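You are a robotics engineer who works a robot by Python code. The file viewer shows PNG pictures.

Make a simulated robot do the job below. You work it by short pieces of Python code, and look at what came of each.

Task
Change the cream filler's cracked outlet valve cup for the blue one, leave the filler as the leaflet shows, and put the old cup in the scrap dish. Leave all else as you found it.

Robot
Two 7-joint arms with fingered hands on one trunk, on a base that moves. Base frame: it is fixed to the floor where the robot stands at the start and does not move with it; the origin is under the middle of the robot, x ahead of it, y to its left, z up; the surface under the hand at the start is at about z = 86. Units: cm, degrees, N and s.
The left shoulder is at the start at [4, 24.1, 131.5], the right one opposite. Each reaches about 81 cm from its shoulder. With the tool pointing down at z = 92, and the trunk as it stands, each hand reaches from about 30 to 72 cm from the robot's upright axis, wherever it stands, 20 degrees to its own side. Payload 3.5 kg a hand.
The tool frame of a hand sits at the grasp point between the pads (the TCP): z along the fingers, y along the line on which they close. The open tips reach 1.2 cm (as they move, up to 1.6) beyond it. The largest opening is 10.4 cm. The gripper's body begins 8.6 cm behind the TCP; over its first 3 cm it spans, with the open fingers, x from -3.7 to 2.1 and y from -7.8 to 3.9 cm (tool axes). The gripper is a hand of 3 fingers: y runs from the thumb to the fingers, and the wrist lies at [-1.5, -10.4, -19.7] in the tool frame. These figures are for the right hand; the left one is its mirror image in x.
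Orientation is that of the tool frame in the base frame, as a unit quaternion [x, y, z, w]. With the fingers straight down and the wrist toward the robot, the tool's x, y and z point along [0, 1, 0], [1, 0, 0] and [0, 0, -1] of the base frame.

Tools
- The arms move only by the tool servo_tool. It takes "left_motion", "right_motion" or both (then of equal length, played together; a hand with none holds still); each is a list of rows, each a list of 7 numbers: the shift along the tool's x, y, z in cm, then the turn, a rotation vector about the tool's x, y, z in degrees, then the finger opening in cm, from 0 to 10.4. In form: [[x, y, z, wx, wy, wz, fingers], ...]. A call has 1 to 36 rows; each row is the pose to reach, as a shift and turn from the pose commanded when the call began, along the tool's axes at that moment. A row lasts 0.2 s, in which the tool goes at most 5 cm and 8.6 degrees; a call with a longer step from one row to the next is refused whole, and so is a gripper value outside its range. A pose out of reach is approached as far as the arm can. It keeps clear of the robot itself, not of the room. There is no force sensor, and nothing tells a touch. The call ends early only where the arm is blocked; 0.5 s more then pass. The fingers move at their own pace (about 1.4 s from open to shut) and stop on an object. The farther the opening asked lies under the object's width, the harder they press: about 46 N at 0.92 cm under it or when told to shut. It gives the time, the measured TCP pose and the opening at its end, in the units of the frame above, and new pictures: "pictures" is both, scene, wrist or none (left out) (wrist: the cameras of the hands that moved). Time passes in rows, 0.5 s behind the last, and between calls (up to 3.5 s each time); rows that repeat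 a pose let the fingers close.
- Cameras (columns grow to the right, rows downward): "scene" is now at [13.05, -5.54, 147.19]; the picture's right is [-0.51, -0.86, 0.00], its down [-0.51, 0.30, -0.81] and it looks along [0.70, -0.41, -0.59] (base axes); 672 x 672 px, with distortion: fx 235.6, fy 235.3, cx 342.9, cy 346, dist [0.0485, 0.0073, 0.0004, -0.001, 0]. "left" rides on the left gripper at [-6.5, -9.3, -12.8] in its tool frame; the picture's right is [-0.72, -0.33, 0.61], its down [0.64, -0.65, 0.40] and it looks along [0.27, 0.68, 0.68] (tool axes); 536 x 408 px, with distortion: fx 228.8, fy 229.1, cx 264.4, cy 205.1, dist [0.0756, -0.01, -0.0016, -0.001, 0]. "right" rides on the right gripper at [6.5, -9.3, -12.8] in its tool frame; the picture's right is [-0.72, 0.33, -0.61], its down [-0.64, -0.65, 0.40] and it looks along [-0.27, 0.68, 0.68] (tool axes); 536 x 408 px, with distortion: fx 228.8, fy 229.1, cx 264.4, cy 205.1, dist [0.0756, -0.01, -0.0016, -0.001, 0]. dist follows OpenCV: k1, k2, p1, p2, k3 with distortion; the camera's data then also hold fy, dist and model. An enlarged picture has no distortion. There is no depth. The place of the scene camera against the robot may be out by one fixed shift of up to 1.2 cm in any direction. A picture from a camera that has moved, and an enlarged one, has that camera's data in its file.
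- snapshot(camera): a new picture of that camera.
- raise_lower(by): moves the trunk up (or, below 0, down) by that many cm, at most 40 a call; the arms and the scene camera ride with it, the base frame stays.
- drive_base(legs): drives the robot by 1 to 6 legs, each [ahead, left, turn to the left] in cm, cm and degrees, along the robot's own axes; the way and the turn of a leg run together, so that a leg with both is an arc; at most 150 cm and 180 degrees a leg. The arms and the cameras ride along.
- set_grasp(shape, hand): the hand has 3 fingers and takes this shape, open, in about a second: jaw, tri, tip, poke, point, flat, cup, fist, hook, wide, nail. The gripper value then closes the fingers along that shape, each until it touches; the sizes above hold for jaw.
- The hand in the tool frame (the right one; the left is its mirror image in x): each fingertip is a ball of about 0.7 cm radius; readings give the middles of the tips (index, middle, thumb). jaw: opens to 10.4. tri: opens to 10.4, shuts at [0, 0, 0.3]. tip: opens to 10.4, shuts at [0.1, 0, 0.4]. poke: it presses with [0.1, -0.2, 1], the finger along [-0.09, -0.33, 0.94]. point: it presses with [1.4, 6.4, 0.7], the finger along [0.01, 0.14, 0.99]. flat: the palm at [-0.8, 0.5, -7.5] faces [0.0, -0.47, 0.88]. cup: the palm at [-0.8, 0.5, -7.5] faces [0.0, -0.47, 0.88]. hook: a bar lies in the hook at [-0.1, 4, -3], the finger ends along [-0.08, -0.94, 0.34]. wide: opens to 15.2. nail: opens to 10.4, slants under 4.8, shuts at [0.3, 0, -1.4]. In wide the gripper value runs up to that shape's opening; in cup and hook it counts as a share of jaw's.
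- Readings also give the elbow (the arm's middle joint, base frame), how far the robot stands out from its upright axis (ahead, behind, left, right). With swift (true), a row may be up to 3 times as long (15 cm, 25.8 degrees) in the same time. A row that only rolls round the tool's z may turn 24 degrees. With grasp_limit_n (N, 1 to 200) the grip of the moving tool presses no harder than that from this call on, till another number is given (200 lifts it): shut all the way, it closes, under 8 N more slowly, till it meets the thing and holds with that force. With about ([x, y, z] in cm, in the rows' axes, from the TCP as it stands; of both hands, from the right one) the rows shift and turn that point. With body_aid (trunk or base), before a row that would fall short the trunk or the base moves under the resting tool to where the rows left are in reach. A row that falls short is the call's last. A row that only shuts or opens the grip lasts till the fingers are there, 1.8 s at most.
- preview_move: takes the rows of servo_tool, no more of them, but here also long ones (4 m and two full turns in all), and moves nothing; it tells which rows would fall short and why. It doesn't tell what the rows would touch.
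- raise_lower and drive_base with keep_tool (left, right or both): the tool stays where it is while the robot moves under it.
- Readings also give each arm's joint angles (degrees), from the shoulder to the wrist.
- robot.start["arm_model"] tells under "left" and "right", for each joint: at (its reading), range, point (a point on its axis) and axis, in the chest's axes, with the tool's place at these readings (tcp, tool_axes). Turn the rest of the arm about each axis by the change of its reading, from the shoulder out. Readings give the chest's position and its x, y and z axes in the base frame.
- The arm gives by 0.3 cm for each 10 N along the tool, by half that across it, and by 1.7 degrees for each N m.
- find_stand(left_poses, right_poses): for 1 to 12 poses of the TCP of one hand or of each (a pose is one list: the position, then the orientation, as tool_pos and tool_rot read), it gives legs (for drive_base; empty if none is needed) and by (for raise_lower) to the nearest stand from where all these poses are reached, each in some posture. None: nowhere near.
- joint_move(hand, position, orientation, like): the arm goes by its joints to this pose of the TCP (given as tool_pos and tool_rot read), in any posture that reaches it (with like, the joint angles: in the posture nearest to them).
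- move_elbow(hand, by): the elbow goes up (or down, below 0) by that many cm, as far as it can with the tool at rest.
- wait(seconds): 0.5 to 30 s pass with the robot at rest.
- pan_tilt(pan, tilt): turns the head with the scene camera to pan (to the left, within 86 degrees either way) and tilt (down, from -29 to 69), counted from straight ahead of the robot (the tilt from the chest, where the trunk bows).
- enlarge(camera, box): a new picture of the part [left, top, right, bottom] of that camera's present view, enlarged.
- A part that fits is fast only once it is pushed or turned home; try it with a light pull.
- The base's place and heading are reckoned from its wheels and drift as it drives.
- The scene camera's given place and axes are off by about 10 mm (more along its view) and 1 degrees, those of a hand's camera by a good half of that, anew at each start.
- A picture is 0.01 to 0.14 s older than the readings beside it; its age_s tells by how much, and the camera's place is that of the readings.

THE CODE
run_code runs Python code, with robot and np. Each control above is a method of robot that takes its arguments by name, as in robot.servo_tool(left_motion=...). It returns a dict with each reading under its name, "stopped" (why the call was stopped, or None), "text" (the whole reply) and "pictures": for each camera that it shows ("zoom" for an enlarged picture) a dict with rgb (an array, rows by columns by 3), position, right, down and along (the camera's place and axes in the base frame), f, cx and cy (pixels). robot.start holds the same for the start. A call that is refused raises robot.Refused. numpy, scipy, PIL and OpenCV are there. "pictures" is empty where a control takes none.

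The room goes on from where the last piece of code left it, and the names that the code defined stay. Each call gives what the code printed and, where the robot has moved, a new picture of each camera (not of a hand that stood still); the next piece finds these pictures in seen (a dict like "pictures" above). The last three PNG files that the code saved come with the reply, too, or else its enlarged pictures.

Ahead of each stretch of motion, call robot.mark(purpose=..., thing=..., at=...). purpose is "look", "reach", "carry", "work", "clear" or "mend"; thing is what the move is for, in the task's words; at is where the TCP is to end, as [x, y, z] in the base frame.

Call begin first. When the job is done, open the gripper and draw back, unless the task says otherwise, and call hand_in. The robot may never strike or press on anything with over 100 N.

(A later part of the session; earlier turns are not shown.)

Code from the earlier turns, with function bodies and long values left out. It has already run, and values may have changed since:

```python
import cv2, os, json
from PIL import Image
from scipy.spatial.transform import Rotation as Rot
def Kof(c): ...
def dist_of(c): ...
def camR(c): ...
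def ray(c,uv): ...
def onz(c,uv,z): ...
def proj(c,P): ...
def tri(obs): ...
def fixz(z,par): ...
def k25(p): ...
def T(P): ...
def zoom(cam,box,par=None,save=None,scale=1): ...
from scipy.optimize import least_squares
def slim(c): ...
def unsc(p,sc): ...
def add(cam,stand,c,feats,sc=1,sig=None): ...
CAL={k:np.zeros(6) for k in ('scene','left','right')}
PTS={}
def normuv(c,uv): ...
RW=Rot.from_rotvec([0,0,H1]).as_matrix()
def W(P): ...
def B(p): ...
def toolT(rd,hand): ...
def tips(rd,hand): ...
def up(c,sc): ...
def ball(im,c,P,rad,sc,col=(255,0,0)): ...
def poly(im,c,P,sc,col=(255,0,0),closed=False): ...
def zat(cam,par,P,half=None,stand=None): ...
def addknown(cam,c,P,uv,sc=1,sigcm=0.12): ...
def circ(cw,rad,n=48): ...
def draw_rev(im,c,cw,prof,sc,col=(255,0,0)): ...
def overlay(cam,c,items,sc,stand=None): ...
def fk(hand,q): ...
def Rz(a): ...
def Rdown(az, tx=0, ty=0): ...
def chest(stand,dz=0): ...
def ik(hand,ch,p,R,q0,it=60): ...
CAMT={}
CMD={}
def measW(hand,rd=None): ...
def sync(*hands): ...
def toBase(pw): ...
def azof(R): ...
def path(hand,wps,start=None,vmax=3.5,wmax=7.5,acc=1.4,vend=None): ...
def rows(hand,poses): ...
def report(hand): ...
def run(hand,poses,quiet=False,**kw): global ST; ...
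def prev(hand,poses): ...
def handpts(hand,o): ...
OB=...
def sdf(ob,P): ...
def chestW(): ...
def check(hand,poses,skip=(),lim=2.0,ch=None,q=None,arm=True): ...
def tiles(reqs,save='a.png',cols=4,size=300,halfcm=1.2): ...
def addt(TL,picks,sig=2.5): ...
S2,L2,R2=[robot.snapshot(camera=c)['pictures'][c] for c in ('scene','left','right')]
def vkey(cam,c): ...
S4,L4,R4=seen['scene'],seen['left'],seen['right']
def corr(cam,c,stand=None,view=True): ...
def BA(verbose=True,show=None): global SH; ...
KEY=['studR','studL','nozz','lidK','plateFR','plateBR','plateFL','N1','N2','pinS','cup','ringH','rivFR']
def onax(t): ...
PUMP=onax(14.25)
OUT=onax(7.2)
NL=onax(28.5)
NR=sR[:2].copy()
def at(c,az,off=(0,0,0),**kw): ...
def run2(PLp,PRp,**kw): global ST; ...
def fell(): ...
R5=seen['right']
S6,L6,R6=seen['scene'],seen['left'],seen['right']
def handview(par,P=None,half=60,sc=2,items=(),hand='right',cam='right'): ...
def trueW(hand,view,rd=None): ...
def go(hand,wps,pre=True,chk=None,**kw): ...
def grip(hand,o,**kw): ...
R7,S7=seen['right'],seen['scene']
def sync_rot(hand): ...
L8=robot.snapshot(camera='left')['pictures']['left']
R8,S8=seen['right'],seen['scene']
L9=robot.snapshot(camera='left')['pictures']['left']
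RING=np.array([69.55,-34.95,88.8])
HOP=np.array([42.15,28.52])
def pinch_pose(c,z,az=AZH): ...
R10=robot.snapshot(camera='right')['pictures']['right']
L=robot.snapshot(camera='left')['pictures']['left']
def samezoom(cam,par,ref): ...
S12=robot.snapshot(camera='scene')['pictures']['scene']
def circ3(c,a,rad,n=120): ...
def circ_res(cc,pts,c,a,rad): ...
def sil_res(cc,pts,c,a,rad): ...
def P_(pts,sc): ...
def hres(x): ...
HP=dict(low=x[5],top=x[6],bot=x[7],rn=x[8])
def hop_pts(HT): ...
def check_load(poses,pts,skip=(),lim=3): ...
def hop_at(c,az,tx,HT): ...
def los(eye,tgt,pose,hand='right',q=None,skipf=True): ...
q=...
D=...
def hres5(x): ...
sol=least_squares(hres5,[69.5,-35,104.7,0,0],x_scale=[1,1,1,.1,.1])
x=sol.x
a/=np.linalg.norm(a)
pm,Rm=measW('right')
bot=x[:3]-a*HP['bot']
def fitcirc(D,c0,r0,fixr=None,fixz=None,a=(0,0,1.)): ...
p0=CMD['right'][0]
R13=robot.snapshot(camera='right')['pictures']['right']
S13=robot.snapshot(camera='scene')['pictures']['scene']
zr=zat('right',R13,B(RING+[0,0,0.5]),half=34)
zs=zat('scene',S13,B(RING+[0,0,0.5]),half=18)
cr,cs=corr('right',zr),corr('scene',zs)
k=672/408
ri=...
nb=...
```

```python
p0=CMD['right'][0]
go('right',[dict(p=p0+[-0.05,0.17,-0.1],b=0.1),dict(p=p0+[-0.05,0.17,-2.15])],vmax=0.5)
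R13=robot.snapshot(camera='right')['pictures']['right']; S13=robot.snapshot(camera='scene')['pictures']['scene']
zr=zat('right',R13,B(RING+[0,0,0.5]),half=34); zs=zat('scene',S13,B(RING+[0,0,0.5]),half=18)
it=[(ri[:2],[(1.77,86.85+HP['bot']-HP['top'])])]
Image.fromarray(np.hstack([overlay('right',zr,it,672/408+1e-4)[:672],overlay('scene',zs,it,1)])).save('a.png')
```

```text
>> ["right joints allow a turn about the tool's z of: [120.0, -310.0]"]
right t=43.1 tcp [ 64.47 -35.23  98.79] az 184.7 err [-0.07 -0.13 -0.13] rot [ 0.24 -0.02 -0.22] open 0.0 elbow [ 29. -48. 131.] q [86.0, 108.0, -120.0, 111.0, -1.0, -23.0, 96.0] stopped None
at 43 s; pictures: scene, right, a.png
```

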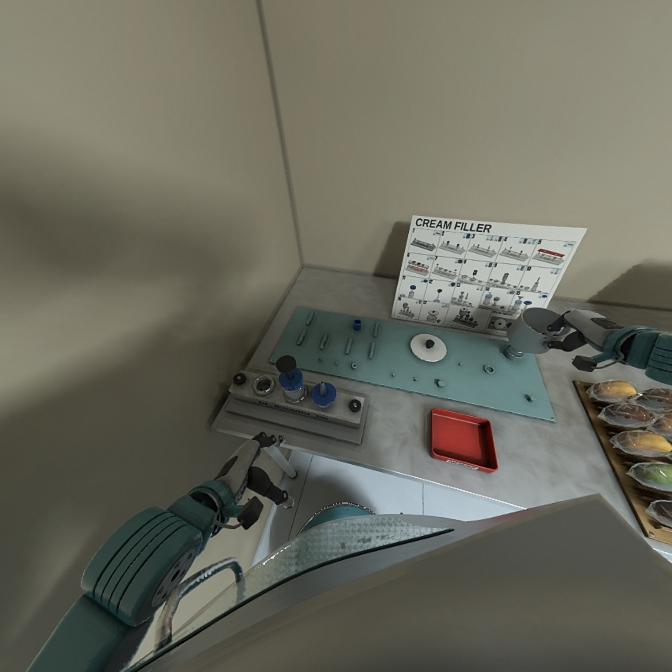

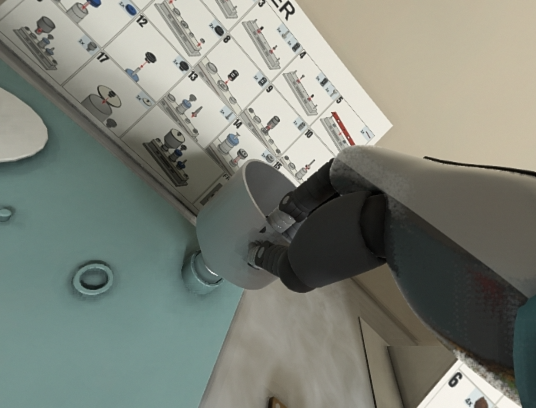

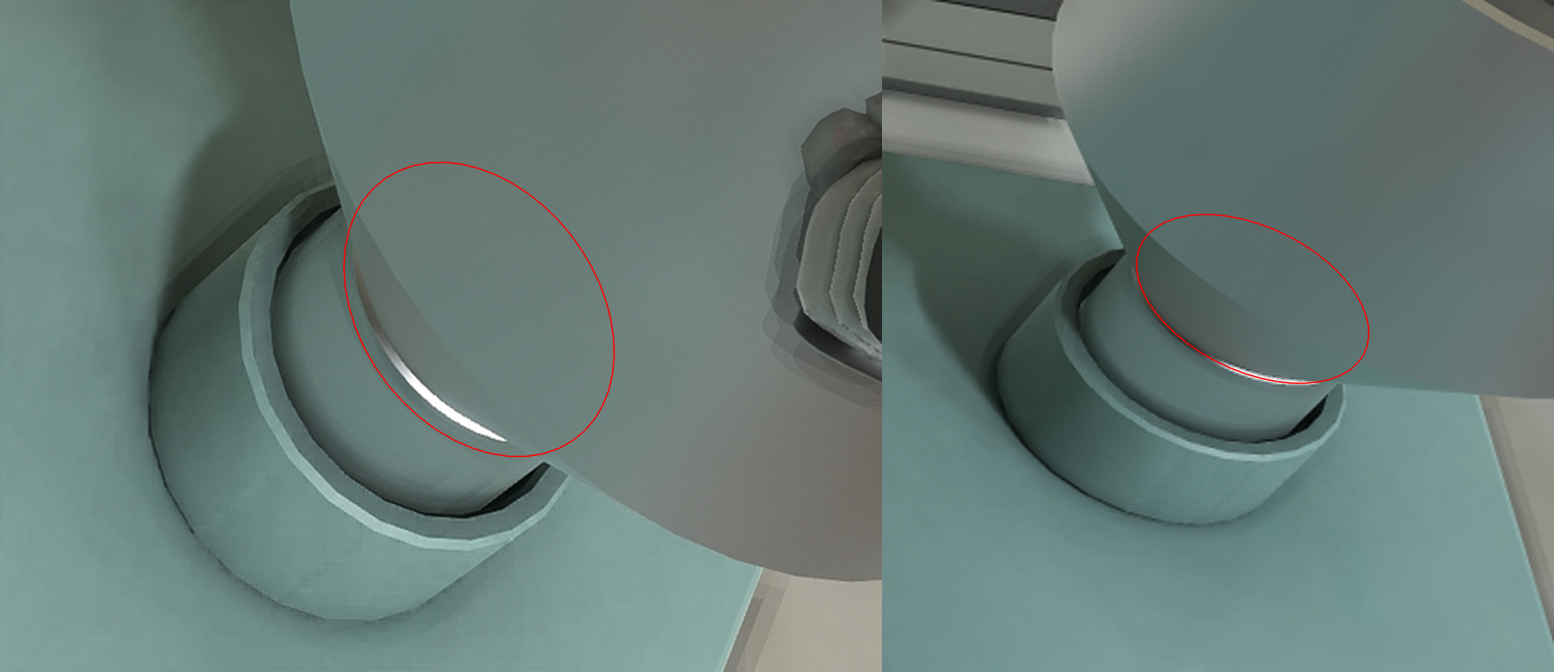

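```python
p0=CMD['right'][0]
HOPREG=dict(cmd=CMD['right'],meas=measW('right')); RING=np.array([69.52,-34.9,88.8])
robot.mark(purpose='clear',thing='hopper',at=toBase(p0+[0,0,5]))
run('right',[(p0+[0,0,-0.1],CMD['right'][1],0)],quiet=True)
grip('right',3.0)
OB['hopper']=('c',*RING[:2],5.05,92,100.9)
def tool_ray(view,uv,hand='right'):
    c=dict(slim(view)); pc,Rc=CAMT[hand]; pc=np.array([6.5*(1 if hand=='right' else -1),-9.3,-12.8])
    R=Rc@Rot.from_rotvec(CAL[hand][:3]).as_matrix()
    c.update(position=pc+Rc@CAL[hand][3:],right=R[:,0],down=R[:,1],along=R[:,2]); return ray(c,uv)
def on_tx(view,uv,xv):
    o,d=tool_ray(view,uv); return o+d*(xv-o[0])/d[0]
ims=[]
for v in (R7,R10,R6):
    ims.append(np.array(Image.fromarray(v['rgb'][130:320,220:400]).resize((540,570),Image.LANCZOS)))
Image.fromarray(np.hstack(ims)).save('a.png')
```

```text
>> ["right joints allow a turn about the tool's z of: [120.0, -310.0]"]
>> ["right joints allow a turn about the tool's z of: [120.0, -310.0]"]
right t=45.0 tcp [ 64.44 -35.22  98.71] az 184.9 err [-0.1  -0.13 -0.11] rot [ 0.07 -0.07 -0.09] open 2.97 elbow [ 29. -48. 131.] q [86.0, 108.0, -120.0, 110.0, -2.0, -23.0, 96.0] stopped None
tips [[0.61, 2.18, 0.4], [-1.1, 2.27, 0.44], [0.02, -2.27, 0.37]]
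at 45 s; pictures: scene, right, a.png
```

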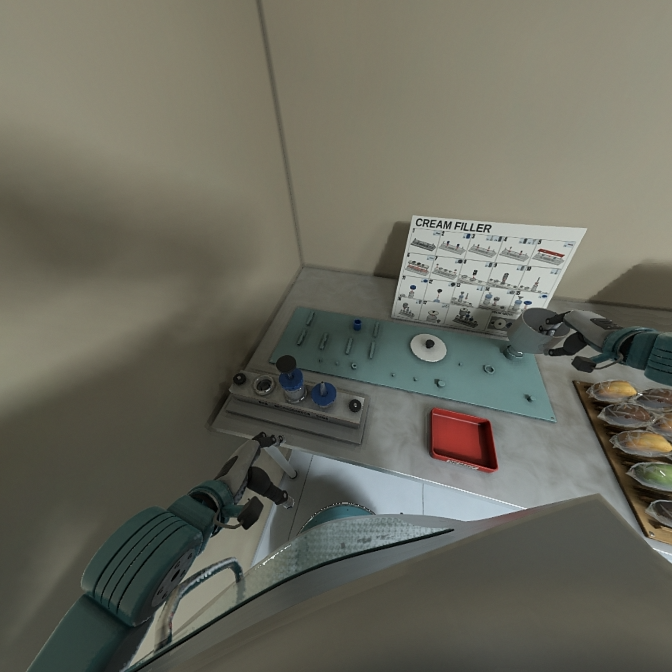

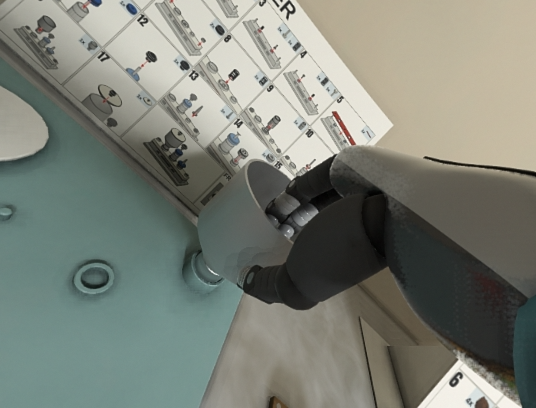

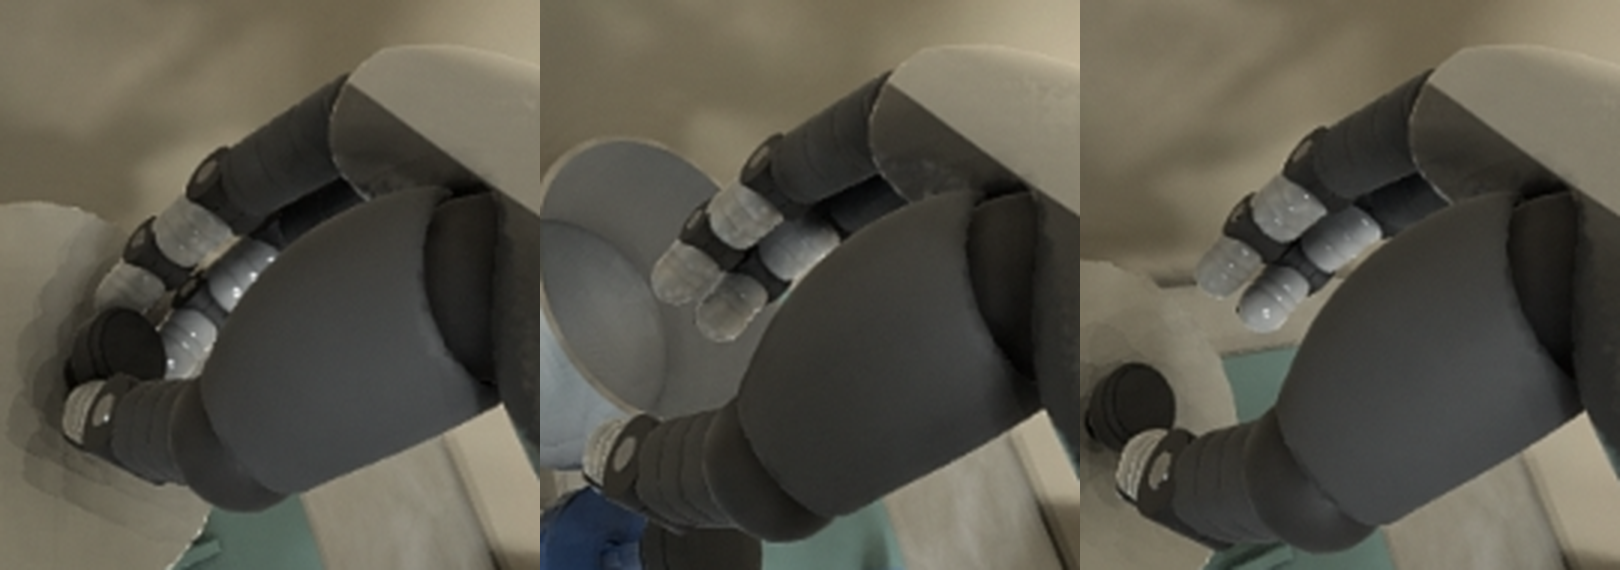

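```python
for nm,v,ox,pts in (('o1.4',R7,0,[(139,232),(206,170),(102,408)]),('o3.55',R10,540,[(696,219),(762,156),(626,454)]),('o4.4',R6,1080,[(1241,214),(1301,149),(1161,465)])):
    print(nm,[on_tx(v,P_((p[0]-ox,p[1]),3)+[220,130],xv) for p,xv in zip(pts,(1.25,1.44,1.0))])
print('open',[on_tx(R2,uv,xv) for uv,xv in ()])
S14=seen['scene']; L14=robot.snapshot(camera='left')['pictures']['left']
TA=tiles([('scene',S14,n) for n in ('studR','studL','nozz','plateFL','N1','N2','pinS','cup')]+[('left',L14,n) for n in ('studR','studL','N1','N2')],'a.png',halfcm=1.5)
z1=zat('scene',S14,B((*HOP,93)),half=26); z2=zat('left',L14,B((*HOP,93)),half=30)
it=[(HOP,[(2.3,92.67),(2.3,93.8),(1.9,93.9)])]
Image.fromarray(np.hstack([overlay('left',z2,it,672/408+1e-4)[:672],overlay('scene',z1,it,1)])).save('b.png')
```

```text
o1.4 [array([1.25, 3.79, 0.14]), array([ 1.44,  4.38, -2.58]), array([ 1.  , -2.48, -1.73])]
o3.55 [array([ 1.25,  3.91, -0.56]), array([ 1.44,  4.57, -3.11]), array([ 1.  , -3.55, -1.89])]
o4.4 [array([ 1.25,  4.02, -0.72]), array([ 1.44,  5.06, -2.9 ]), array([ 1.  , -3.77, -1.88])]
open []
at 45 s; pictures: a.png, b.png
```

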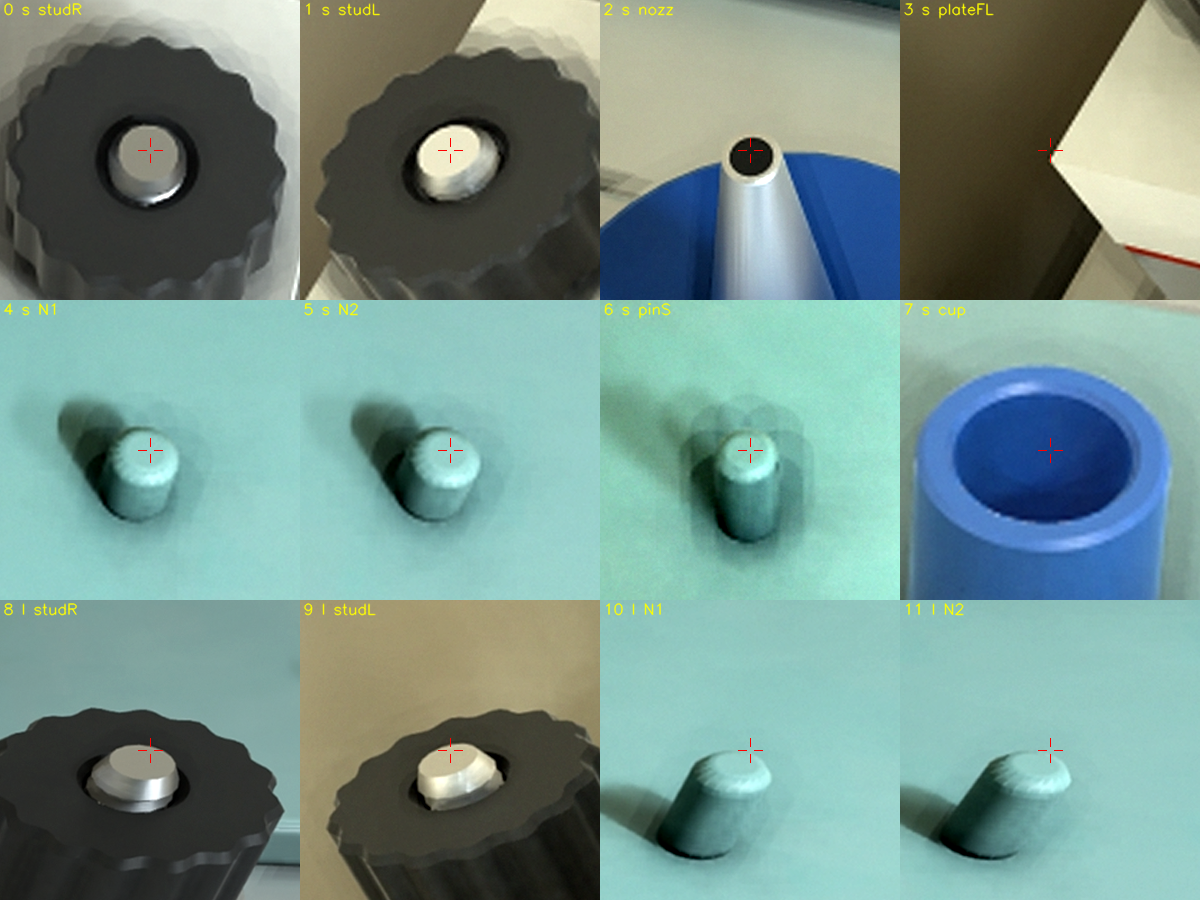

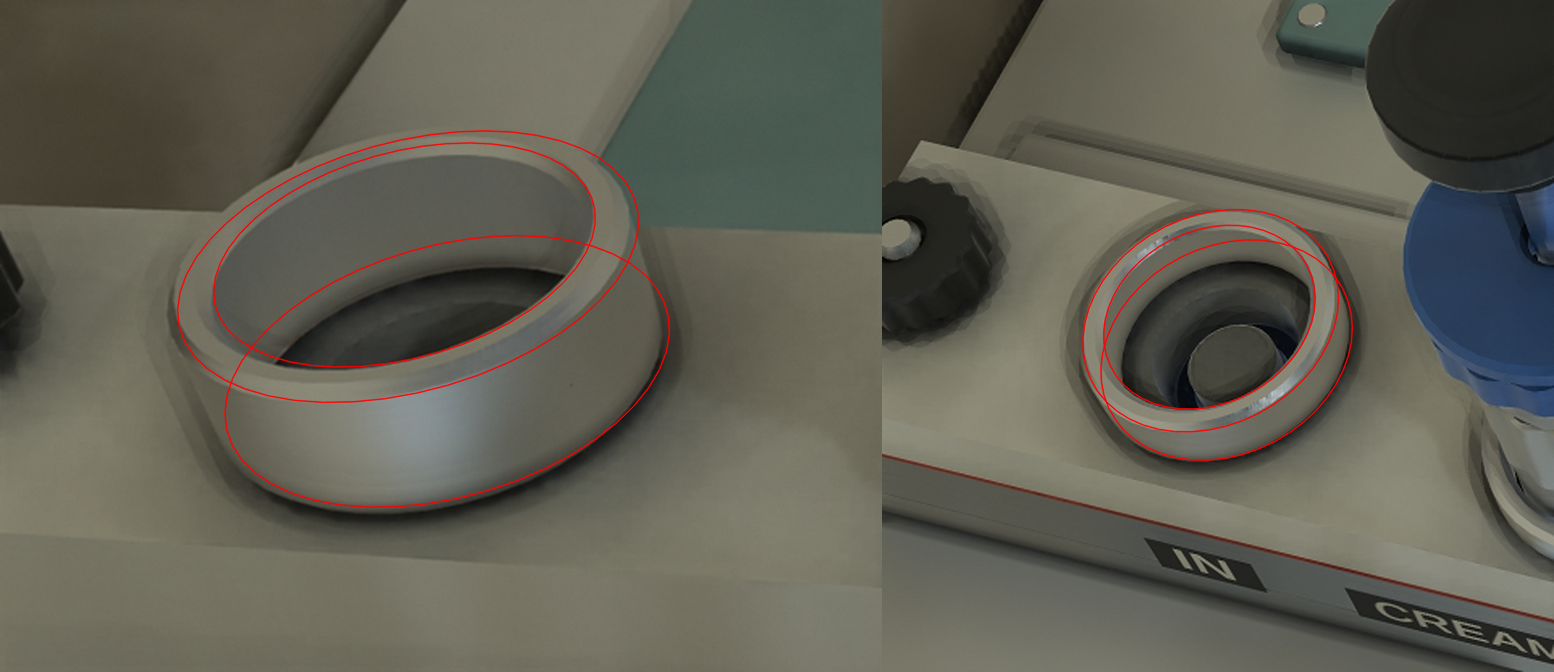

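```python
from scipy.ndimage import map_coordinates, gaussian_filter
def shift_between(a,b_,box):
    x0,y0,x1,y1=box; A=cv2.cvtColor(a['rgb'],cv2.COLOR_RGB2GRAY).astype(np.float32); Bq=cv2.cvtColor(b_['rgb'],cv2.COLOR_RGB2GRAY).astype(np.float32)
    M=np.eye(2,3,dtype=np.float32); cc_,M=cv2.findTransformECC(A[y0:y1,x0:x1],Bq[y0:y1,x0:x1],M,cv2.MOTION_TRANSLATION,(3,100,1e-6),None,1); return M[:,2],round(cc_,3)
print('left',[shift_between(L6,q,(180,135,350,170)) for q in (L8,L9,L,L14)],[q['position'] for q in (L6,L8,L9,L,L14)])
print('scene',[shift_between(S4,q,(425,405,500,475)) for q in (S6,S7,S8,S12,S13,S14)],[q['position'] for q in (S4,S6,S7,S8,S12,S13,S14)])
def darkline(v,a,b_,n=12,w=5):
    g=gaussian_filter(v['rgb'].astype(float).mean(2),0.7); a=np.array(a,float);b_=np.array(b_,float); d=(b_-a)/np.linalg.norm(b_-a); nn=np.array([-d[1],d[0]]); out=[]
    for t in np.linspace(0.1,0.9,n):
        s_=np.linspace(-w,w,101); pr=np.mean([map_coordinates(g,(a+t*(b_-a)+k*d+s_[:,None]*nn)[:,::-1].T,order=1) for k in (-1.5,0,1.5)],0)
        pr-=np.linspace(pr[0],pr[-1],101); out.append(a+t*(b_-a)+s_[pr.argmin()]*nn)
    return out
A_=[];b__=[]
for cam,st,v,a,b_ in (('scene',2,S4,(262,20),(301,262)),('right',2,R4,(268,0),(219,79)),('right',2,R5,(355,0),(254,120)),('right',2,R8,(330,0),(301,35)),('right',2,R6,(536,133),(480,157)),('scene',1,S2,(140,0),(250,312)),('right',2,R7,(536,136),(490,156))):
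    c=corr(cam,v,st); o=W(c['position']); ds=[RW.T@ray(c,p)[1] for p in darkline(v,a,b_)]; an=np.array([np.degrees(np.arctan2(d[1],d[0])) for d in ds])
    m=np.radians(np.median(an)); n=np.array([-np.sin(m),np.cos(m)]); A_.append(n); b__.append(n@o[:2]); print(cam,o,np.median(an).round(2),an.std().round(2),'y at x=103:',(o[1]+(103-o[0])*np.tan(m)).round(2))
cw=np.linalg.lstsq(np.array(A_),np.array(b__),rcond=None)[0]; print('corner',cw,np.array(A_)@cw-b__)
c=corr('scene',S14); zt=zoom('scene',[200,255,320,440],S14,'a.png',1.5); ct=corr('scene',zt)
```

```text
left [(array([-0.05,  0.01], dtype=float32), 0.999), (array([ 0.04, -0.15], dtype=float32), 0.99), (array([ 0.29, -0.43], dtype=float32), 0.927), (array([ 0.29, -0.4 ], dtype=float32), 0.928)] [array([ 39.69,  -6.24, 107.9 ]), array([ 39.68,  -6.25, 107.91]), array([ 39.66,  -6.24, 107.9 ]), array([ 39.68,  -6.2 , 107.87]), array([ 39.67,  -6.2 , 107.87])]
scene [(array([ 0.28, -0.03], dtype=float32), 0.988), (array([ 0.17, -0.01], dtype=float32), 0.996), (array([-0.11, -0.  ], dtype=float32), 0.998), (array([-0.06, -0.01], dtype=float32), 0.999), (array([0.22, 0.02], dtype=float32), 0.991), (array([ 0.28, -0.04], dtype=float32), 0.986)] [array([ 33.59, -15.32, 144.4 ]), array([ 33.62, -15.32, 144.3 ]), array([ 33.6 , -15.32, 144.35]), array([ 33.59, -15.33, 144.43]), array([ 33.6 , -15.32, 144.42]), array([ 33.63, -15.34, 144.3 ]), array([ 33.61, -15.32, 144.3 ])]
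scene [ 19.36   4.44 143.82] 23.14 0.03 y at x=103: 40.19
right [ 51.4   -4.22 125.23] 41.27 0.03 y at x=103: 41.07
right [ 45.68   2.96 126.64] 33.3 0.04 y at x=103: 40.61
right [ 55.48 -13.69 103.99] 49.29 0.1 y at x=103: 41.55
right [ 31.05  26.58 125.4 ] 10.29 0.01 y at x=103: 39.64
scene [ 15.04   0.6  145.56] 24.25 0.02 y at x=103: 40.22
right [ 31.15  26.41 124.45] 8.93 0.03 y at x=103: 37.69
corner [99.85 38.4 ] [-0.4   0.07 -0.12  0.34 -0.66 -0.36  1.19]
at 45 s; pictures: a.png
```

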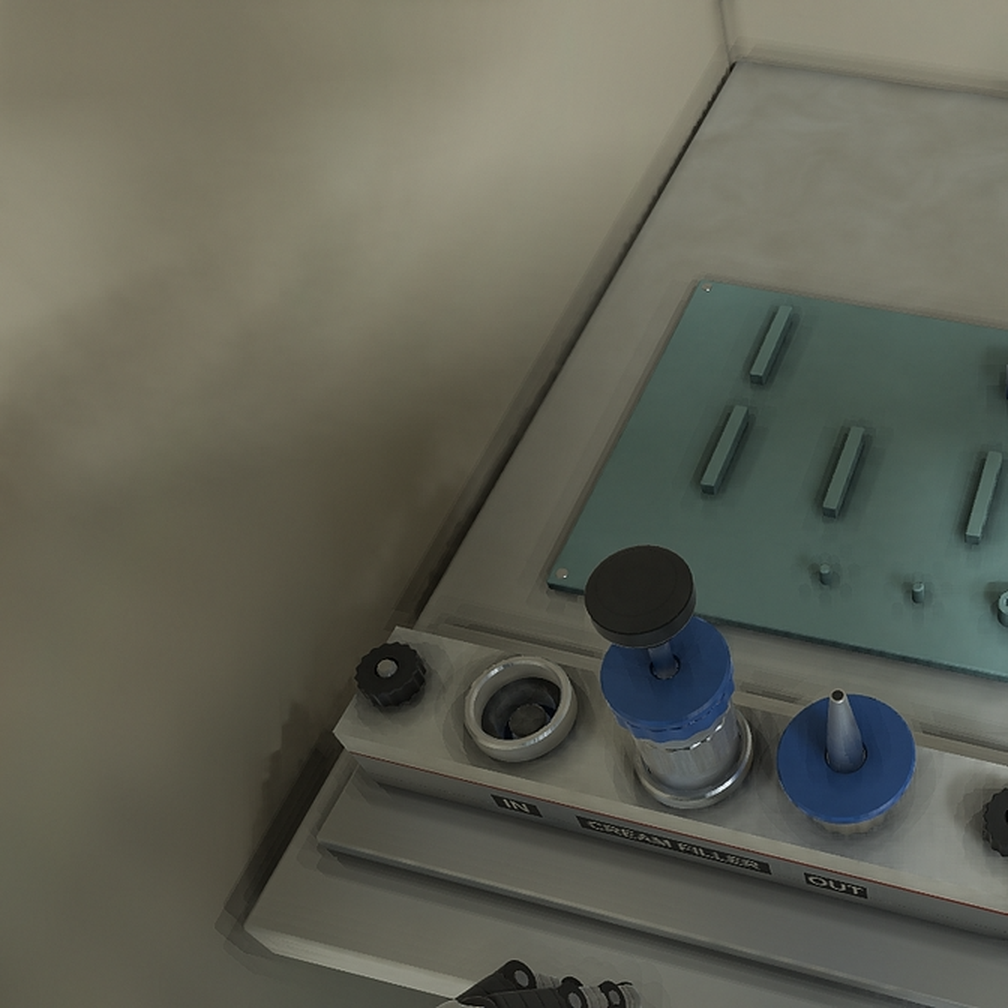

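```python
_L6p=np.array(L6['position']); _S4p=np.array(S4['position'])
def vkey(cam,c):
    if cam=='left' and np.linalg.norm(c['position']-_L6p)<0.5: return ('left','rest')
    if cam=='scene' and np.linalg.norm(c['position']-_S4p)<0.5: return ('scene','rest')
    return (cam,)+tuple(np.round(c['position'],2))
addt(TA,{0:(148,153),1:(449,152),2:(751,156),3:(1050,159),4:(146,452),5:(448,452),6:(747,452),7:(1044,453),8:(142,761),9:(450,758),10:(733,765),11:(1034,766)})
BA(show=KEY)
def upd():
    global NR,NL,AX,OUT,PUMP,HOPX,ZP
    NR=W(PTS['studR'])[:2]; NL=W(PTS['studL'])[:2]; AX=(NL-NR)/np.linalg.norm(NL-NR)
    OUT=W(PTS['nozz'])[:2]; PUMP=(NR+NL)/2; HOPX=NR+AX*22.2; ZP=W(PTS['plateFR'])[2]
upd(); print(NR,NL,np.linalg.norm(NL-NR),OUT,PUMP,HOPX,ZP)
def handpts(hand,o):
    yt=o/2+0.72; P=[]
    def seg(a,b,ra,rb,tag,n=4):
        for t in np.linspace(0,1,n): P.append((np.array(a)*(1-t)+np.array(b)*t,ra*(1-t)+rb*t,tag))
    for x in (0.6,-1.1):
        tip=(x,yt,0.35);dip=(x,3.6+(o-3.55)*.335,-0.9);pip=(x,4.3+(o-3.55)*.1,-3.2);mcp=(x,2.7,-7.5)
        seg(tip,dip,.7,.75,'fing',2);seg(dip,pip,.75,.9,'fing',5);seg(pip,mcp,.9,1.3,'fing')
    tip=(0,-yt,.25);ip=(0,-3.5-(o-3.55)*.25,-1.9);mp=(0,-4.2-(o-3.55)*.08,-5.3);cm=(0,-4,-9)
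    seg(tip,ip,.75,1.0,'thumb',3);seg(ip,mp,1.0,1.4,'thumb',5);seg(mp,cm,1.7,2.6,'thumb')
    seg((-0.7,1.2,-10),(-1,-5.5,-13),2.7,3.3,'palm');seg((-1,-5.5,-13),(-1.5,-10.4,-19.7),3.5,5.3,'wrist')
    seg((6.5,-9.3,-12.8),(7.0,-10.5,-14.0),1.5,2.0,'cam',2)
    C=np.array([p[0] for p in P]); 
    if hand=='left': C[:,0]*=-1
    return C,np.array([p[1] for p in P]),[p[2] for p in P]
OB.update(wall=('b',-100,120,40.5,60,0,250),body=('b',38.5,45.3,4.7,36.6,86,ZP),knob=('c',*PUMP,2.05,103,106.4),pump=('c',*PUMP,2.5,92,100.4),disc=('c',*OUT,2.85,95.6,96.3),union=('c',*OUT,2.0,92,95.6),nozzle=('c',*OUT,0.7,96,101.1),nutR=('c',*NR,1.4,92,94.3),nutL=('c',*NL,1.4,92,94.3))
OB['lefthand']=('c',27,19,5,86,101); OB['leftcam']=('c',18.5,14.5,3,104,112); OB['leftwrist']=('c',14,23,6,100,117)
ZN=ZP+1.25
def nut_pose(c,az,z=None,**kw): return at((c[0],c[1],ZN if z is None else z),az,(-0.12,0,0),**kw)
q=np.array([40,30,-75,115,0,-80,70.])
for az in range(130,345,15):
    w=nut_pose(NR,az); print(az,end=' '); q=check('right',[(w['p'],w['R'],3.6)],skip=('nutR','body'),q=q,lim=2.5)
q=np.array([60,-8,-78,63,36,-55,29.])
for az in range(190,335,10):
    w=nut_pose(NL,az); print(az,end=' '); q=check('right',[(w['p'],w['R'],3.6)],skip=('nutL','body'),q=q,lim=2.5)
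```

```text
Traceback (most recent call last):
  File "code54", line 8, in <module>
    BA(show=KEY)
    ~~^^^^^^^^^^
  File "code27", line 16, in BA
    cams=list(CAL); st=[k for k in STD if k!=ref]; vs=sorted({vkey(o['cam'],o['c']) for o in obs})
                                                      ~~~~~~^^^^^^^^^^^^^^^^^^^^^^^^^^^^^^^^^^^^^^
numpy._core._exceptions._UFuncNoLoopError: ufunc 'greater' did not contain a loop with signature matching types (<class 'numpy.dtypes.Float64DType'>, <class 'numpy.dtypes.StrDType'>) -> None
at 45 s; pictures: none, as the robot has not moved
```

```python
def vkey(cam,c):
    if cam=='left' and np.linalg.norm(c['position']-_L6p)<0.5: return ('left',0.,0.,0.)
    if cam=='scene' and np.linalg.norm(c['position']-_S4p)<0.5: return ('scene',0.,0.,0.)
    return (cam,)+tuple(np.round(c['position'],2))
BA(show=KEY)
def upd():
    global NR,NL,AX,OUT,PUMP,HOPX,ZP
    NR=W(PTS['studR'])[:2]; NL=W(PTS['studL'])[:2]; AX=(NL-NR)/np.linalg.norm(NL-NR)
    OUT=W(PTS['nozz'])[:2]; PUMP=(NR+NL)/2; HOPX=NR+AX*22.2; ZP=W(PTS['plateFR'])[2]
upd(); print(NR,NL,np.linalg.norm(NL-NR),OUT,PUMP,HOPX,ZP)
def handpts(hand,o):
    yt=o/2+0.72; P=[]
    def seg(a,b,ra,rb,tag,n=4):
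        for t in np.linspace(0,1,n): P.append((np.array(a)*(1-t)+np.array(b)*t,ra*(1-t)+rb*t,tag))
    for x in (0.6,-1.1):
        tip=(x,yt,0.35);dip=(x,3.6+(o-3.55)*.335,-0.9);pip=(x,4.3+(o-3.55)*.1,-3.2);mcp=(x,2.7,-7.5)
        seg(tip,dip,.7,.75,'fing',2);seg(dip,pip,.75,.9,'fing',5);seg(pip,mcp,.9,1.3,'fing')
    tip=(0,-yt,.25);ip=(0,-3.5-(o-3.55)*.25,-1.9);mp=(0,-4.2-(o-3.55)*.08,-5.3);cm=(0,-4,-9)
    seg(tip,ip,.75,1.0,'thumb',3);seg(ip,mp,1.0,1.4,'thumb',5);seg(mp,cm,1.7,2.6,'thumb')
    seg((-0.7,1.2,-10),(-1,-5.5,-13),2.7,3.3,'palm');seg((-1,-5.5,-13),(-1.5,-10.4,-19.7),3.5,5.3,'wrist')
    seg((6.5,-9.3,-12.8),(7.0,-10.5,-14.0),1.5,2.0,'cam',2)
    C=np.array([p[0] for p in P]); 
    if hand=='left': C[:,0]*=-1
    return C,np.array([p[1] for p in P]),[p[2] for p in P]
OB.update(wall=('b',-100,120,40.5,60,0,250),body=('b',38.5,45.3,4.7,36.6,86,ZP),knob=('c',*PUMP,2.05,103,106.4),pump=('c',*PUMP,2.5,92,100.4),disc=('c',*OUT,2.85,95.6,96.3),union=('c',*OUT,2.0,92,95.6),nozzle=('c',*OUT,0.7,96,101.1),nutR=('c',*NR,1.4,92,94.3),nutL=('c',*NL,1.4,92,94.3))
OB['lefthand']=('c',27,19,5,86,101); OB['leftcam']=('c',18.5,14.5,3,104,112); OB['leftwrist']=('c',14,23,6,100,117)
ZN=ZP+1.25
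def nut_pose(c,az,z=None,**kw): return at((c[0],c[1],ZN if z is None else z),az,(-0.12,0,0),**kw)
q=np.array([40,30,-75,115,0,-80,70.])
for az in range(130,345,15):
    w=nut_pose(NR,az); print(az,end=' '); q=check('right',[(w['p'],w['R'],3.6)],skip=('nutR','body'),q=q,lim=2.5)
q=np.array([60,-8,-78,63,36,-55,29.])
for az in range(190,335,10):
    w=nut_pose(NL,az); print(az,end=' '); q=check('right',[(w['p'],w['R'],3.6)],skip=('nutL','body'),q=q,lim=2.5)
```

```text
scene rot [-0.33  0.63  0.72] shift [-0.07 -0.33  0.81] sd [0.14 0.13 0.12] [0.34 0.39 0.36]
left rot [-0.12  0.12  0.79] shift [0.14 0.3  0.06] sd [0.14 0.11 0.11] [0.08 0.08 0.14]
right rot [ 0.36 -0.5  -0.16] shift [ 0.14 -0.01 -0.12] sd [0.12 0.15 0.11] [0.08 0.07 0.14]
N1        [55.08 -2.14 87.68] [0.13 0.09 0.15]
N2        [54.97 -8.13 87.68] [0.13 0.1  0.15]
cup       [70.64 10.72 89.72] [0.17 0.1  0.16]
lidK      [ 42.14  28.5  109.29] [0.14 0.08 0.13]
nozz      [ 41.6   13.53 101.08] [0.12 0.08 0.14]
pinS      [55.41 13.87 88.03] [0.14 0.08 0.16]
plateBR   [44.08  4.65 92.67] [0.12 0.08 0.15]
plateFL   [39.61 36.43 92.66] [0.15 0.1  0.15]
plateFR   [38.48  4.86 92.67] [0.11 0.08 0.14]
rivFR     [ 51.56 -39.85  86.96] [0.15 0.17 0.17]
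studL     [42.38 34.73 94.28] [0.15 0.1  0.14]
studR     [41.34  6.35 94.28] [0.11 0.08 0.14]
rms 0.48 views [0.34 0.34 0.3  0.25 0.5  0.31] [('left', 1, 'cup', [0.2, 3.4])]
[41.34  6.35] [42.38 34.73] 28.396671355394922 [41.6  13.53] [41.86 20.54] [42.16 28.53] 92.6744705164831
130 1 rows; clearances {'knob': (-0.44, 'cam', 0), 'nozzle': (1.91, 'thumb', 0), 'disc': (1.06, 'thumb', 0), 'union': (2.05, 'thumb', 0)} ik err 0.77 end q [1.0, -21.0, -29.0, 109.0, -62.0, -113.0, 80.0]
145 1 rows; clearances {'knob': (1.82, 'cam', 0), 'disc': (1.99, 'thumb', 0)} ik err 0.0 end q [-1.0, -17.0, -32.0, 114.0, -58.0, -110.0, 70.0]
160 1 rows; clearances {} ik err 0.0 end q [-3.0, -11.0, -34.0, 119.0, -52.0, -105.0, 60.0]
175 1 rows; clearances {} ik err 0.0 end q [-4.0, -5.0, -35.0, 125.0, -43.0, -100.0, 50.0]
190 1 rows; clearances {} ik err 0.0 end q [-4.0, 1.0, -34.0, 129.0, -32.0, -96.0, 41.0]
205 1 rows; clearances {'disc': (2.04, 'fing', 0)} ik err 0.0 end q [-4.0, 7.0, -32.0, 132.0, -19.0, -91.0, 31.0]
220 1 rows; clearances {'disc': (0.97, 'fing', 0), 'union': (1.89, 'fing', 0)} ik err 0.0 end q [-2.0, 14.0, -30.0, 133.0, -4.0, -87.0, 22.0]
235 1 rows; clearances {'nozzle': (2.03, 'fing', 0), 'disc': (0.03, 'fing', 0), 'union': (1.02, 'fing', 0)} ik err 0.0 end q [0.0, 21.0, -29.0, 133.0, 11.0, -83.0, 12.0]
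250 1 rows; clearances {'nozzle': (1.34, 'fing', 0), 'disc': (-0.52, 'fing', 0), 'union': (0.47, 'fing', 0)} ik err 0.0 end q [4.0, 27.0, -28.0, 131.0, 26.0, -78.0, 1.0]
265 1 rows; clearances {'nozzle': (1.3, 'fing', 0), 'disc': (-0.53, 'fing', 0), 'union': (0.47, 'fing', 0)} ik err 0.0 end q [9.0, 31.0, -30.0, 127.0, 40.0, -76.0, -12.0]
280 1 rows; clearances {'nozzle': (1.17, 'fing', 0), 'disc': (-0.6, 'fing', 0), 'union': (0.35, 'fing', 0)} ik err 0.0 end q [15.0, 34.0, -32.0, 122.0, 54.0, -76.0, -26.0]
295 1 rows; clearances {'nozzle': (1.51, 'fing', 0), 'disc': (-0.41, 'fing', 0), 'union': (0.57, 'fing', 0)} ik err 0.0 end q [21.0, 35.0, -35.0, 116.0, 65.0, -79.0, -41.0]
310 1 rows; clearances {'nozzle': (2.37, 'fing', 0), 'disc': (0.34, 'fing', 0), 'union': (1.29, 'fing', 0)} ik err 0.0 end q [27.0, 34.0, -39.0, 110.0, 73.0, -84.0, -55.0]
325 1 rows; clearances {'disc': (1.36, 'fing', 0), 'union': (2.25, 'fing', 0)} ik err 0.0 end q [32.0, 31.0, -42.0, 104.0, 78.0, -90.0, -68.0]
340 1 rows; clearances {'disc': (2.44, 'fing', 0)} ik err 0.01 end q [38.0, 29.0, -46.0, 98.0, 81.0, -97.0, -80.0]
190 1 rows; clearances {'wall': (-1.42, 'cam', 0)} ik err 0.02 end q [60.0, -21.0, -81.0, 52.0, 16.0, -87.0, 92.0]
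200 1 rows; clearances {'wall': (0.67, 'cam', 0)} ik err 0.0 end q [60.0, -16.0, -82.0, 59.0, 17.0, -83.0, 85.0]
210 1 rows; clearances {'neck': (2.28, 'thumb', 0), 'wall': (2.1, 'fing', 0)} ik err 0.0 end q [61.0, -12.0, -83.0, 65.0, 20.0, -79.0, 78.0]
220 1 rows; clearances {'neck': (1.78, 'thumb', 0), 'wall': (1.55, 'fing', 0)} ik err 0.0 end q [61.0, -9.0, -84.0, 68.0, 22.0, -73.0, 70.0]
230 1 rows; clearances {'neck': (1.31, 'thumb', 0), 'wall': (1.11, 'fing', 0)} ik err 0.0 end q [62.0, -5.0, -85.0, 71.0, 27.0, -67.0, 61.0]
240 1 rows; clearances {'neck': (0.9, 'thumb', 0), 'knob': (2.07, 'wrist', 0), 'wall': (0.78, 'fing', 0)} ik err 0.01 end q [64.0, -3.0, -85.0, 72.0, 32.0, -60.0, 51.0]
250 1 rows; clearances {'neck': (0.58, 'thumb', 0), 'knob': (1.48, 'wrist', 0), 'wall': (0.58, 'fing', 0)} ik err 0.02 end q [65.0, -1.0, -86.0, 71.0, 40.0, -54.0, 39.0]
260 1 rows; clearances {'neck': (0.39, 'thumb', 0), 'knob': (1.28, 'wrist', 0), 'wall': (0.51, 'fing', 0)} ik err 0.0 end q [66.0, -0.0, -87.0, 69.0, 49.0, -49.0, 24.0]
270 1 rows; clearances {'neck': (0.32, 'thumb', 0), 'knob': (1.48, 'wrist', 0), 'wall': (0.57, 'fing', 0)} ik err 0.0 end q [68.0, -0.0, -87.0, 65.0, 61.0, -45.0, 7.0]
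280 1 rows; clearances {'neck': (0.38, 'thumb', 0), 'knob': (1.63, 'cam', 0), 'wall': (0.46, 'fing', 0)} ik err 0.0 end q [68.0, -2.0, -86.0, 60.0, 74.0, -45.0, -13.0]
290 1 rows; clearances {'neck': (0.57, 'thumb', 0), 'knob': (-0.09, 'cam', 0), 'wall': (0.49, 'fing', 0)} ik err 0.0 end q [68.0, -4.0, -83.0, 53.0, 84.0, -49.0, -33.0]
300 1 rows; clearances {'neck': (0.89, 'thumb', 0), 'knob': (-0.61, 'cam', 0), 'wall': (0.65, 'fing', 0)} ik err 0.0 end q [68.0, -8.0, -80.0, 43.0, 92.0, -55.0, -52.0]
310 1 rows; clearances {'neck': (1.3, 'thumb', 0), 'knob': (-0.44, 'cam', 0), 'wall': (0.95, 'fing', 0)} ik err 0.0 end q [69.0, -15.0, -76.0, 27.0, 97.0, -62.0, -71.0]
320 1 rows; clearances {'neck': (1.77, 'thumb', 0), 'knob': (0.85, 'cam', 0), 'wall': (1.36, 'fing', 0)} ik err 1.43 end q [72.0, -21.0, -74.0, 8.0, 101.0, -70.0, -91.0]
330 1 rows; clearances {'neck': (2.26, 'thumb', 0), 'wall': (1.87, 'fing', 0)} ik err 3.74 end q [72.0, -21.0, -75.0, 8.0, 102.0, -74.0, -98.0]
at 45 s; pictures: none, as the robot has not moved
```

```python
sync('right'); p0,R0_=CMD['right']
A0=147
wps=[dict(p=p0+[-0.7,0,5],b=2.5,v=2.5),dict(p=(57,-16,104),R=Rdown(180,tx=-8),b=10),dict(**nut_pose(NR,160,ZN+7),o=4.0,b=4),dict(**nut_pose(NR,160,ZN+2.5),v=2)]
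P=path('right',wps); q=check('right',P); r=prev('right',P)
for az in (147,140):
    w=nut_pose(NR,az); r=prev('right',P+path('right',[w],start=P[-1]))
```

```text
19 rows; clearances {'hopper': (-1.73, 'fing', 0), 'nutR': (1.54, 'thumb', 18)} ik err 0.92 end q [81.0, 17.0, -112.0, 122.0, 52.0, -110.0, 158.0]
19 rows; right hand would fall short: row 11 (row 11: joint 4 at its end (1 is at the shoulder); short by 3.5 cm and 2.0 degrees; another posture of the arm reaches the last pose; with body_aid the robot looks for a place from which the rows are in reach)
right fingertips at the last pose, as now bent (base frame): [[57.5, -24.0, 96.1], [56.4, -25.2, 96.1], [53.9, -21.2, 96.2]]
23 rows; right hand would fall short: row 11 (row 11: joint 4 at its end (1 is at the shoulder); short by 3.5 cm and 2.0 degrees; another posture of the arm reaches the last pose; with body_aid the robot looks for a place from which the rows are in reach)
right fingertips at the last pose, as now bent (base frame): [[57.3, -24.4, 93.6], [55.8, -25.3, 93.6], [54.3, -20.9, 93.7]]
24 rows; right hand would fall short: row 11 (row 11: joint 4 at its end (1 is at the shoulder); short by 3.5 cm and 2.0 degrees; another posture of the arm reaches the last pose; with body_aid the robot looks for a place from which the rows are in reach)
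right fingertips at the last pose, as now bent (base frame): [[57.1, -24.6, 93.6], [55.5, -25.3, 93.6], [54.6, -20.8, 93.7]]
at 45 s; pictures: scene
```

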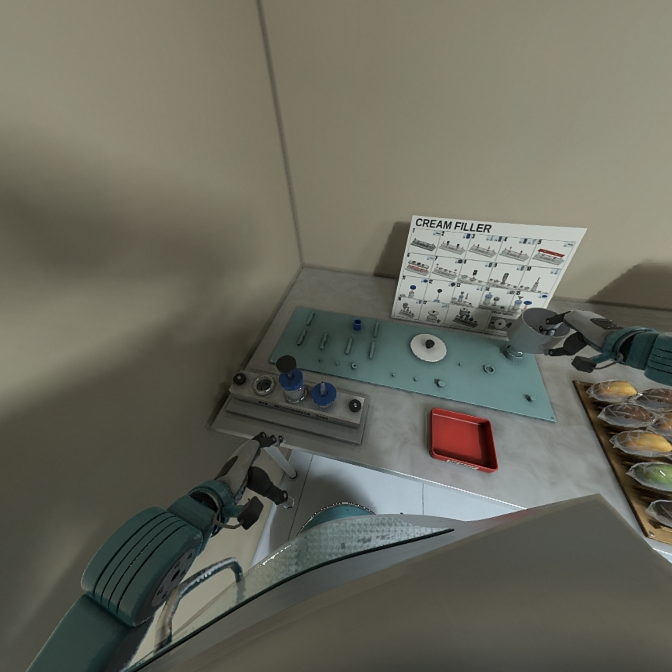

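```python
wps=[dict(p=p0+[-0.7,0,5],b=2.5,v=2.5),dict(p=(61,-20,103.5),R=Rdown(184,tx=-10),b=6),dict(p=(56,-3,101),R=Rdown(178,tx=-3),b=8),dict(**nut_pose(NR,160,ZN+6),o=4.0,b=3),dict(**nut_pose(NR,160,ZN+2.5),v=2)]
P=path('right',wps); q=check('right',P); r=prev('right',P)
P2=P+path('right',[nut_pose(NR,147)],start=P[-1]); P2=P2+path('right',[nut_pose(NR,228)],start=P2[-1],wmax=14); r=prev('right',P2)
```

```text
20 rows; clearances {'hopper': (-1.8, 'fing', 0), 'nutR': (1.54, 'thumb', 19)} ik err 0.01 end q [80.0, 18.0, -111.0, 122.0, 52.0, -111.0, 157.0]
20 rows; every row is in reach
right fingertips at the last pose, as now bent (base frame): [[57.5, -24.0, 96.1], [56.4, -25.2, 96.1], [53.9, -21.2, 96.2]]
34 rows; every row is in reach
right fingertips at the last pose, as now bent (base frame): [[57.2, -21.4, 93.6], [57.9, -22.9, 93.6], [53.3, -23.7, 93.7]]
at 45 s; pictures: scene
```

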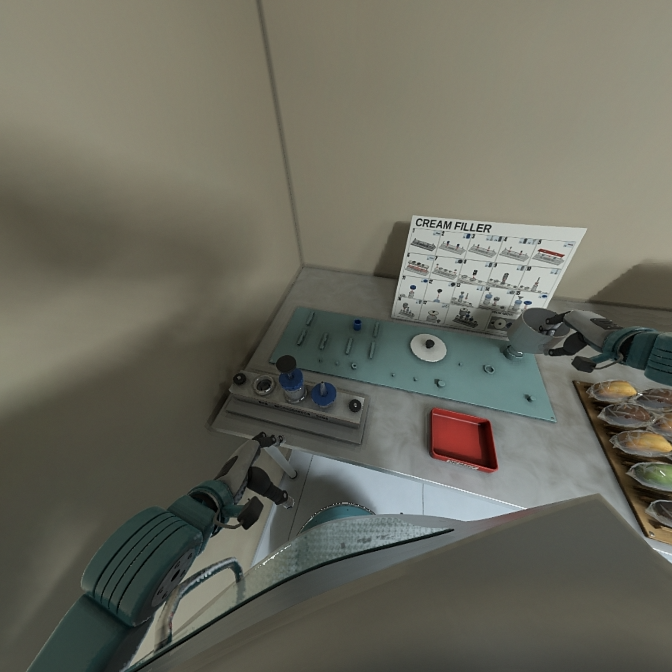

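```python
robot.mark(purpose='reach',thing='right thumb nut',at=toBase(nut_pose(NR,150)['p']))
wps[-2].update(nut_pose(NR,155,ZN+6)); wps[-1].update(nut_pose(NR,150,ZN+2.2))
go('right',wps)
def snap(c): return robot.snapshot(camera=c)['pictures'][c]
R15,L15=snap('right'),snap('left')
TA=tiles([('right',R15,n) for n in ('studR','plateFR','N1','N2','pegB','ringP')],'a.png',halfcm=1.5,cols=3)
it=[(NR,[(1.4,ZP+1.3),(1.4,ZP+0.3)])]
im,zz=handview(R15,P=(*NR,94.5),half=60,items=it); Image.fromarray(im).save('b.png')
im,zz=handview(L15,P=(*NR,96.5),half=60,items=it,cam='left'); Image.fromarray(im).save('c.png')
```

```text
>> ["right joints allow a turn about the tool's z of: [10.0, -130.0]"]
right t=49.3 tcp [41.44  6.51 96.05] az 149.9 err [ 0.04  0.06 -0.07] rot [-0.08  0.08 -0.12] open 3.88 elbow [ 49. -10. 124.] q [80.0, 15.0, -110.0, 118.0, 58.0, -112.0, 166.0] stopped None
at 49 s; pictures: scene, right, a.png, b.png, c.png
```

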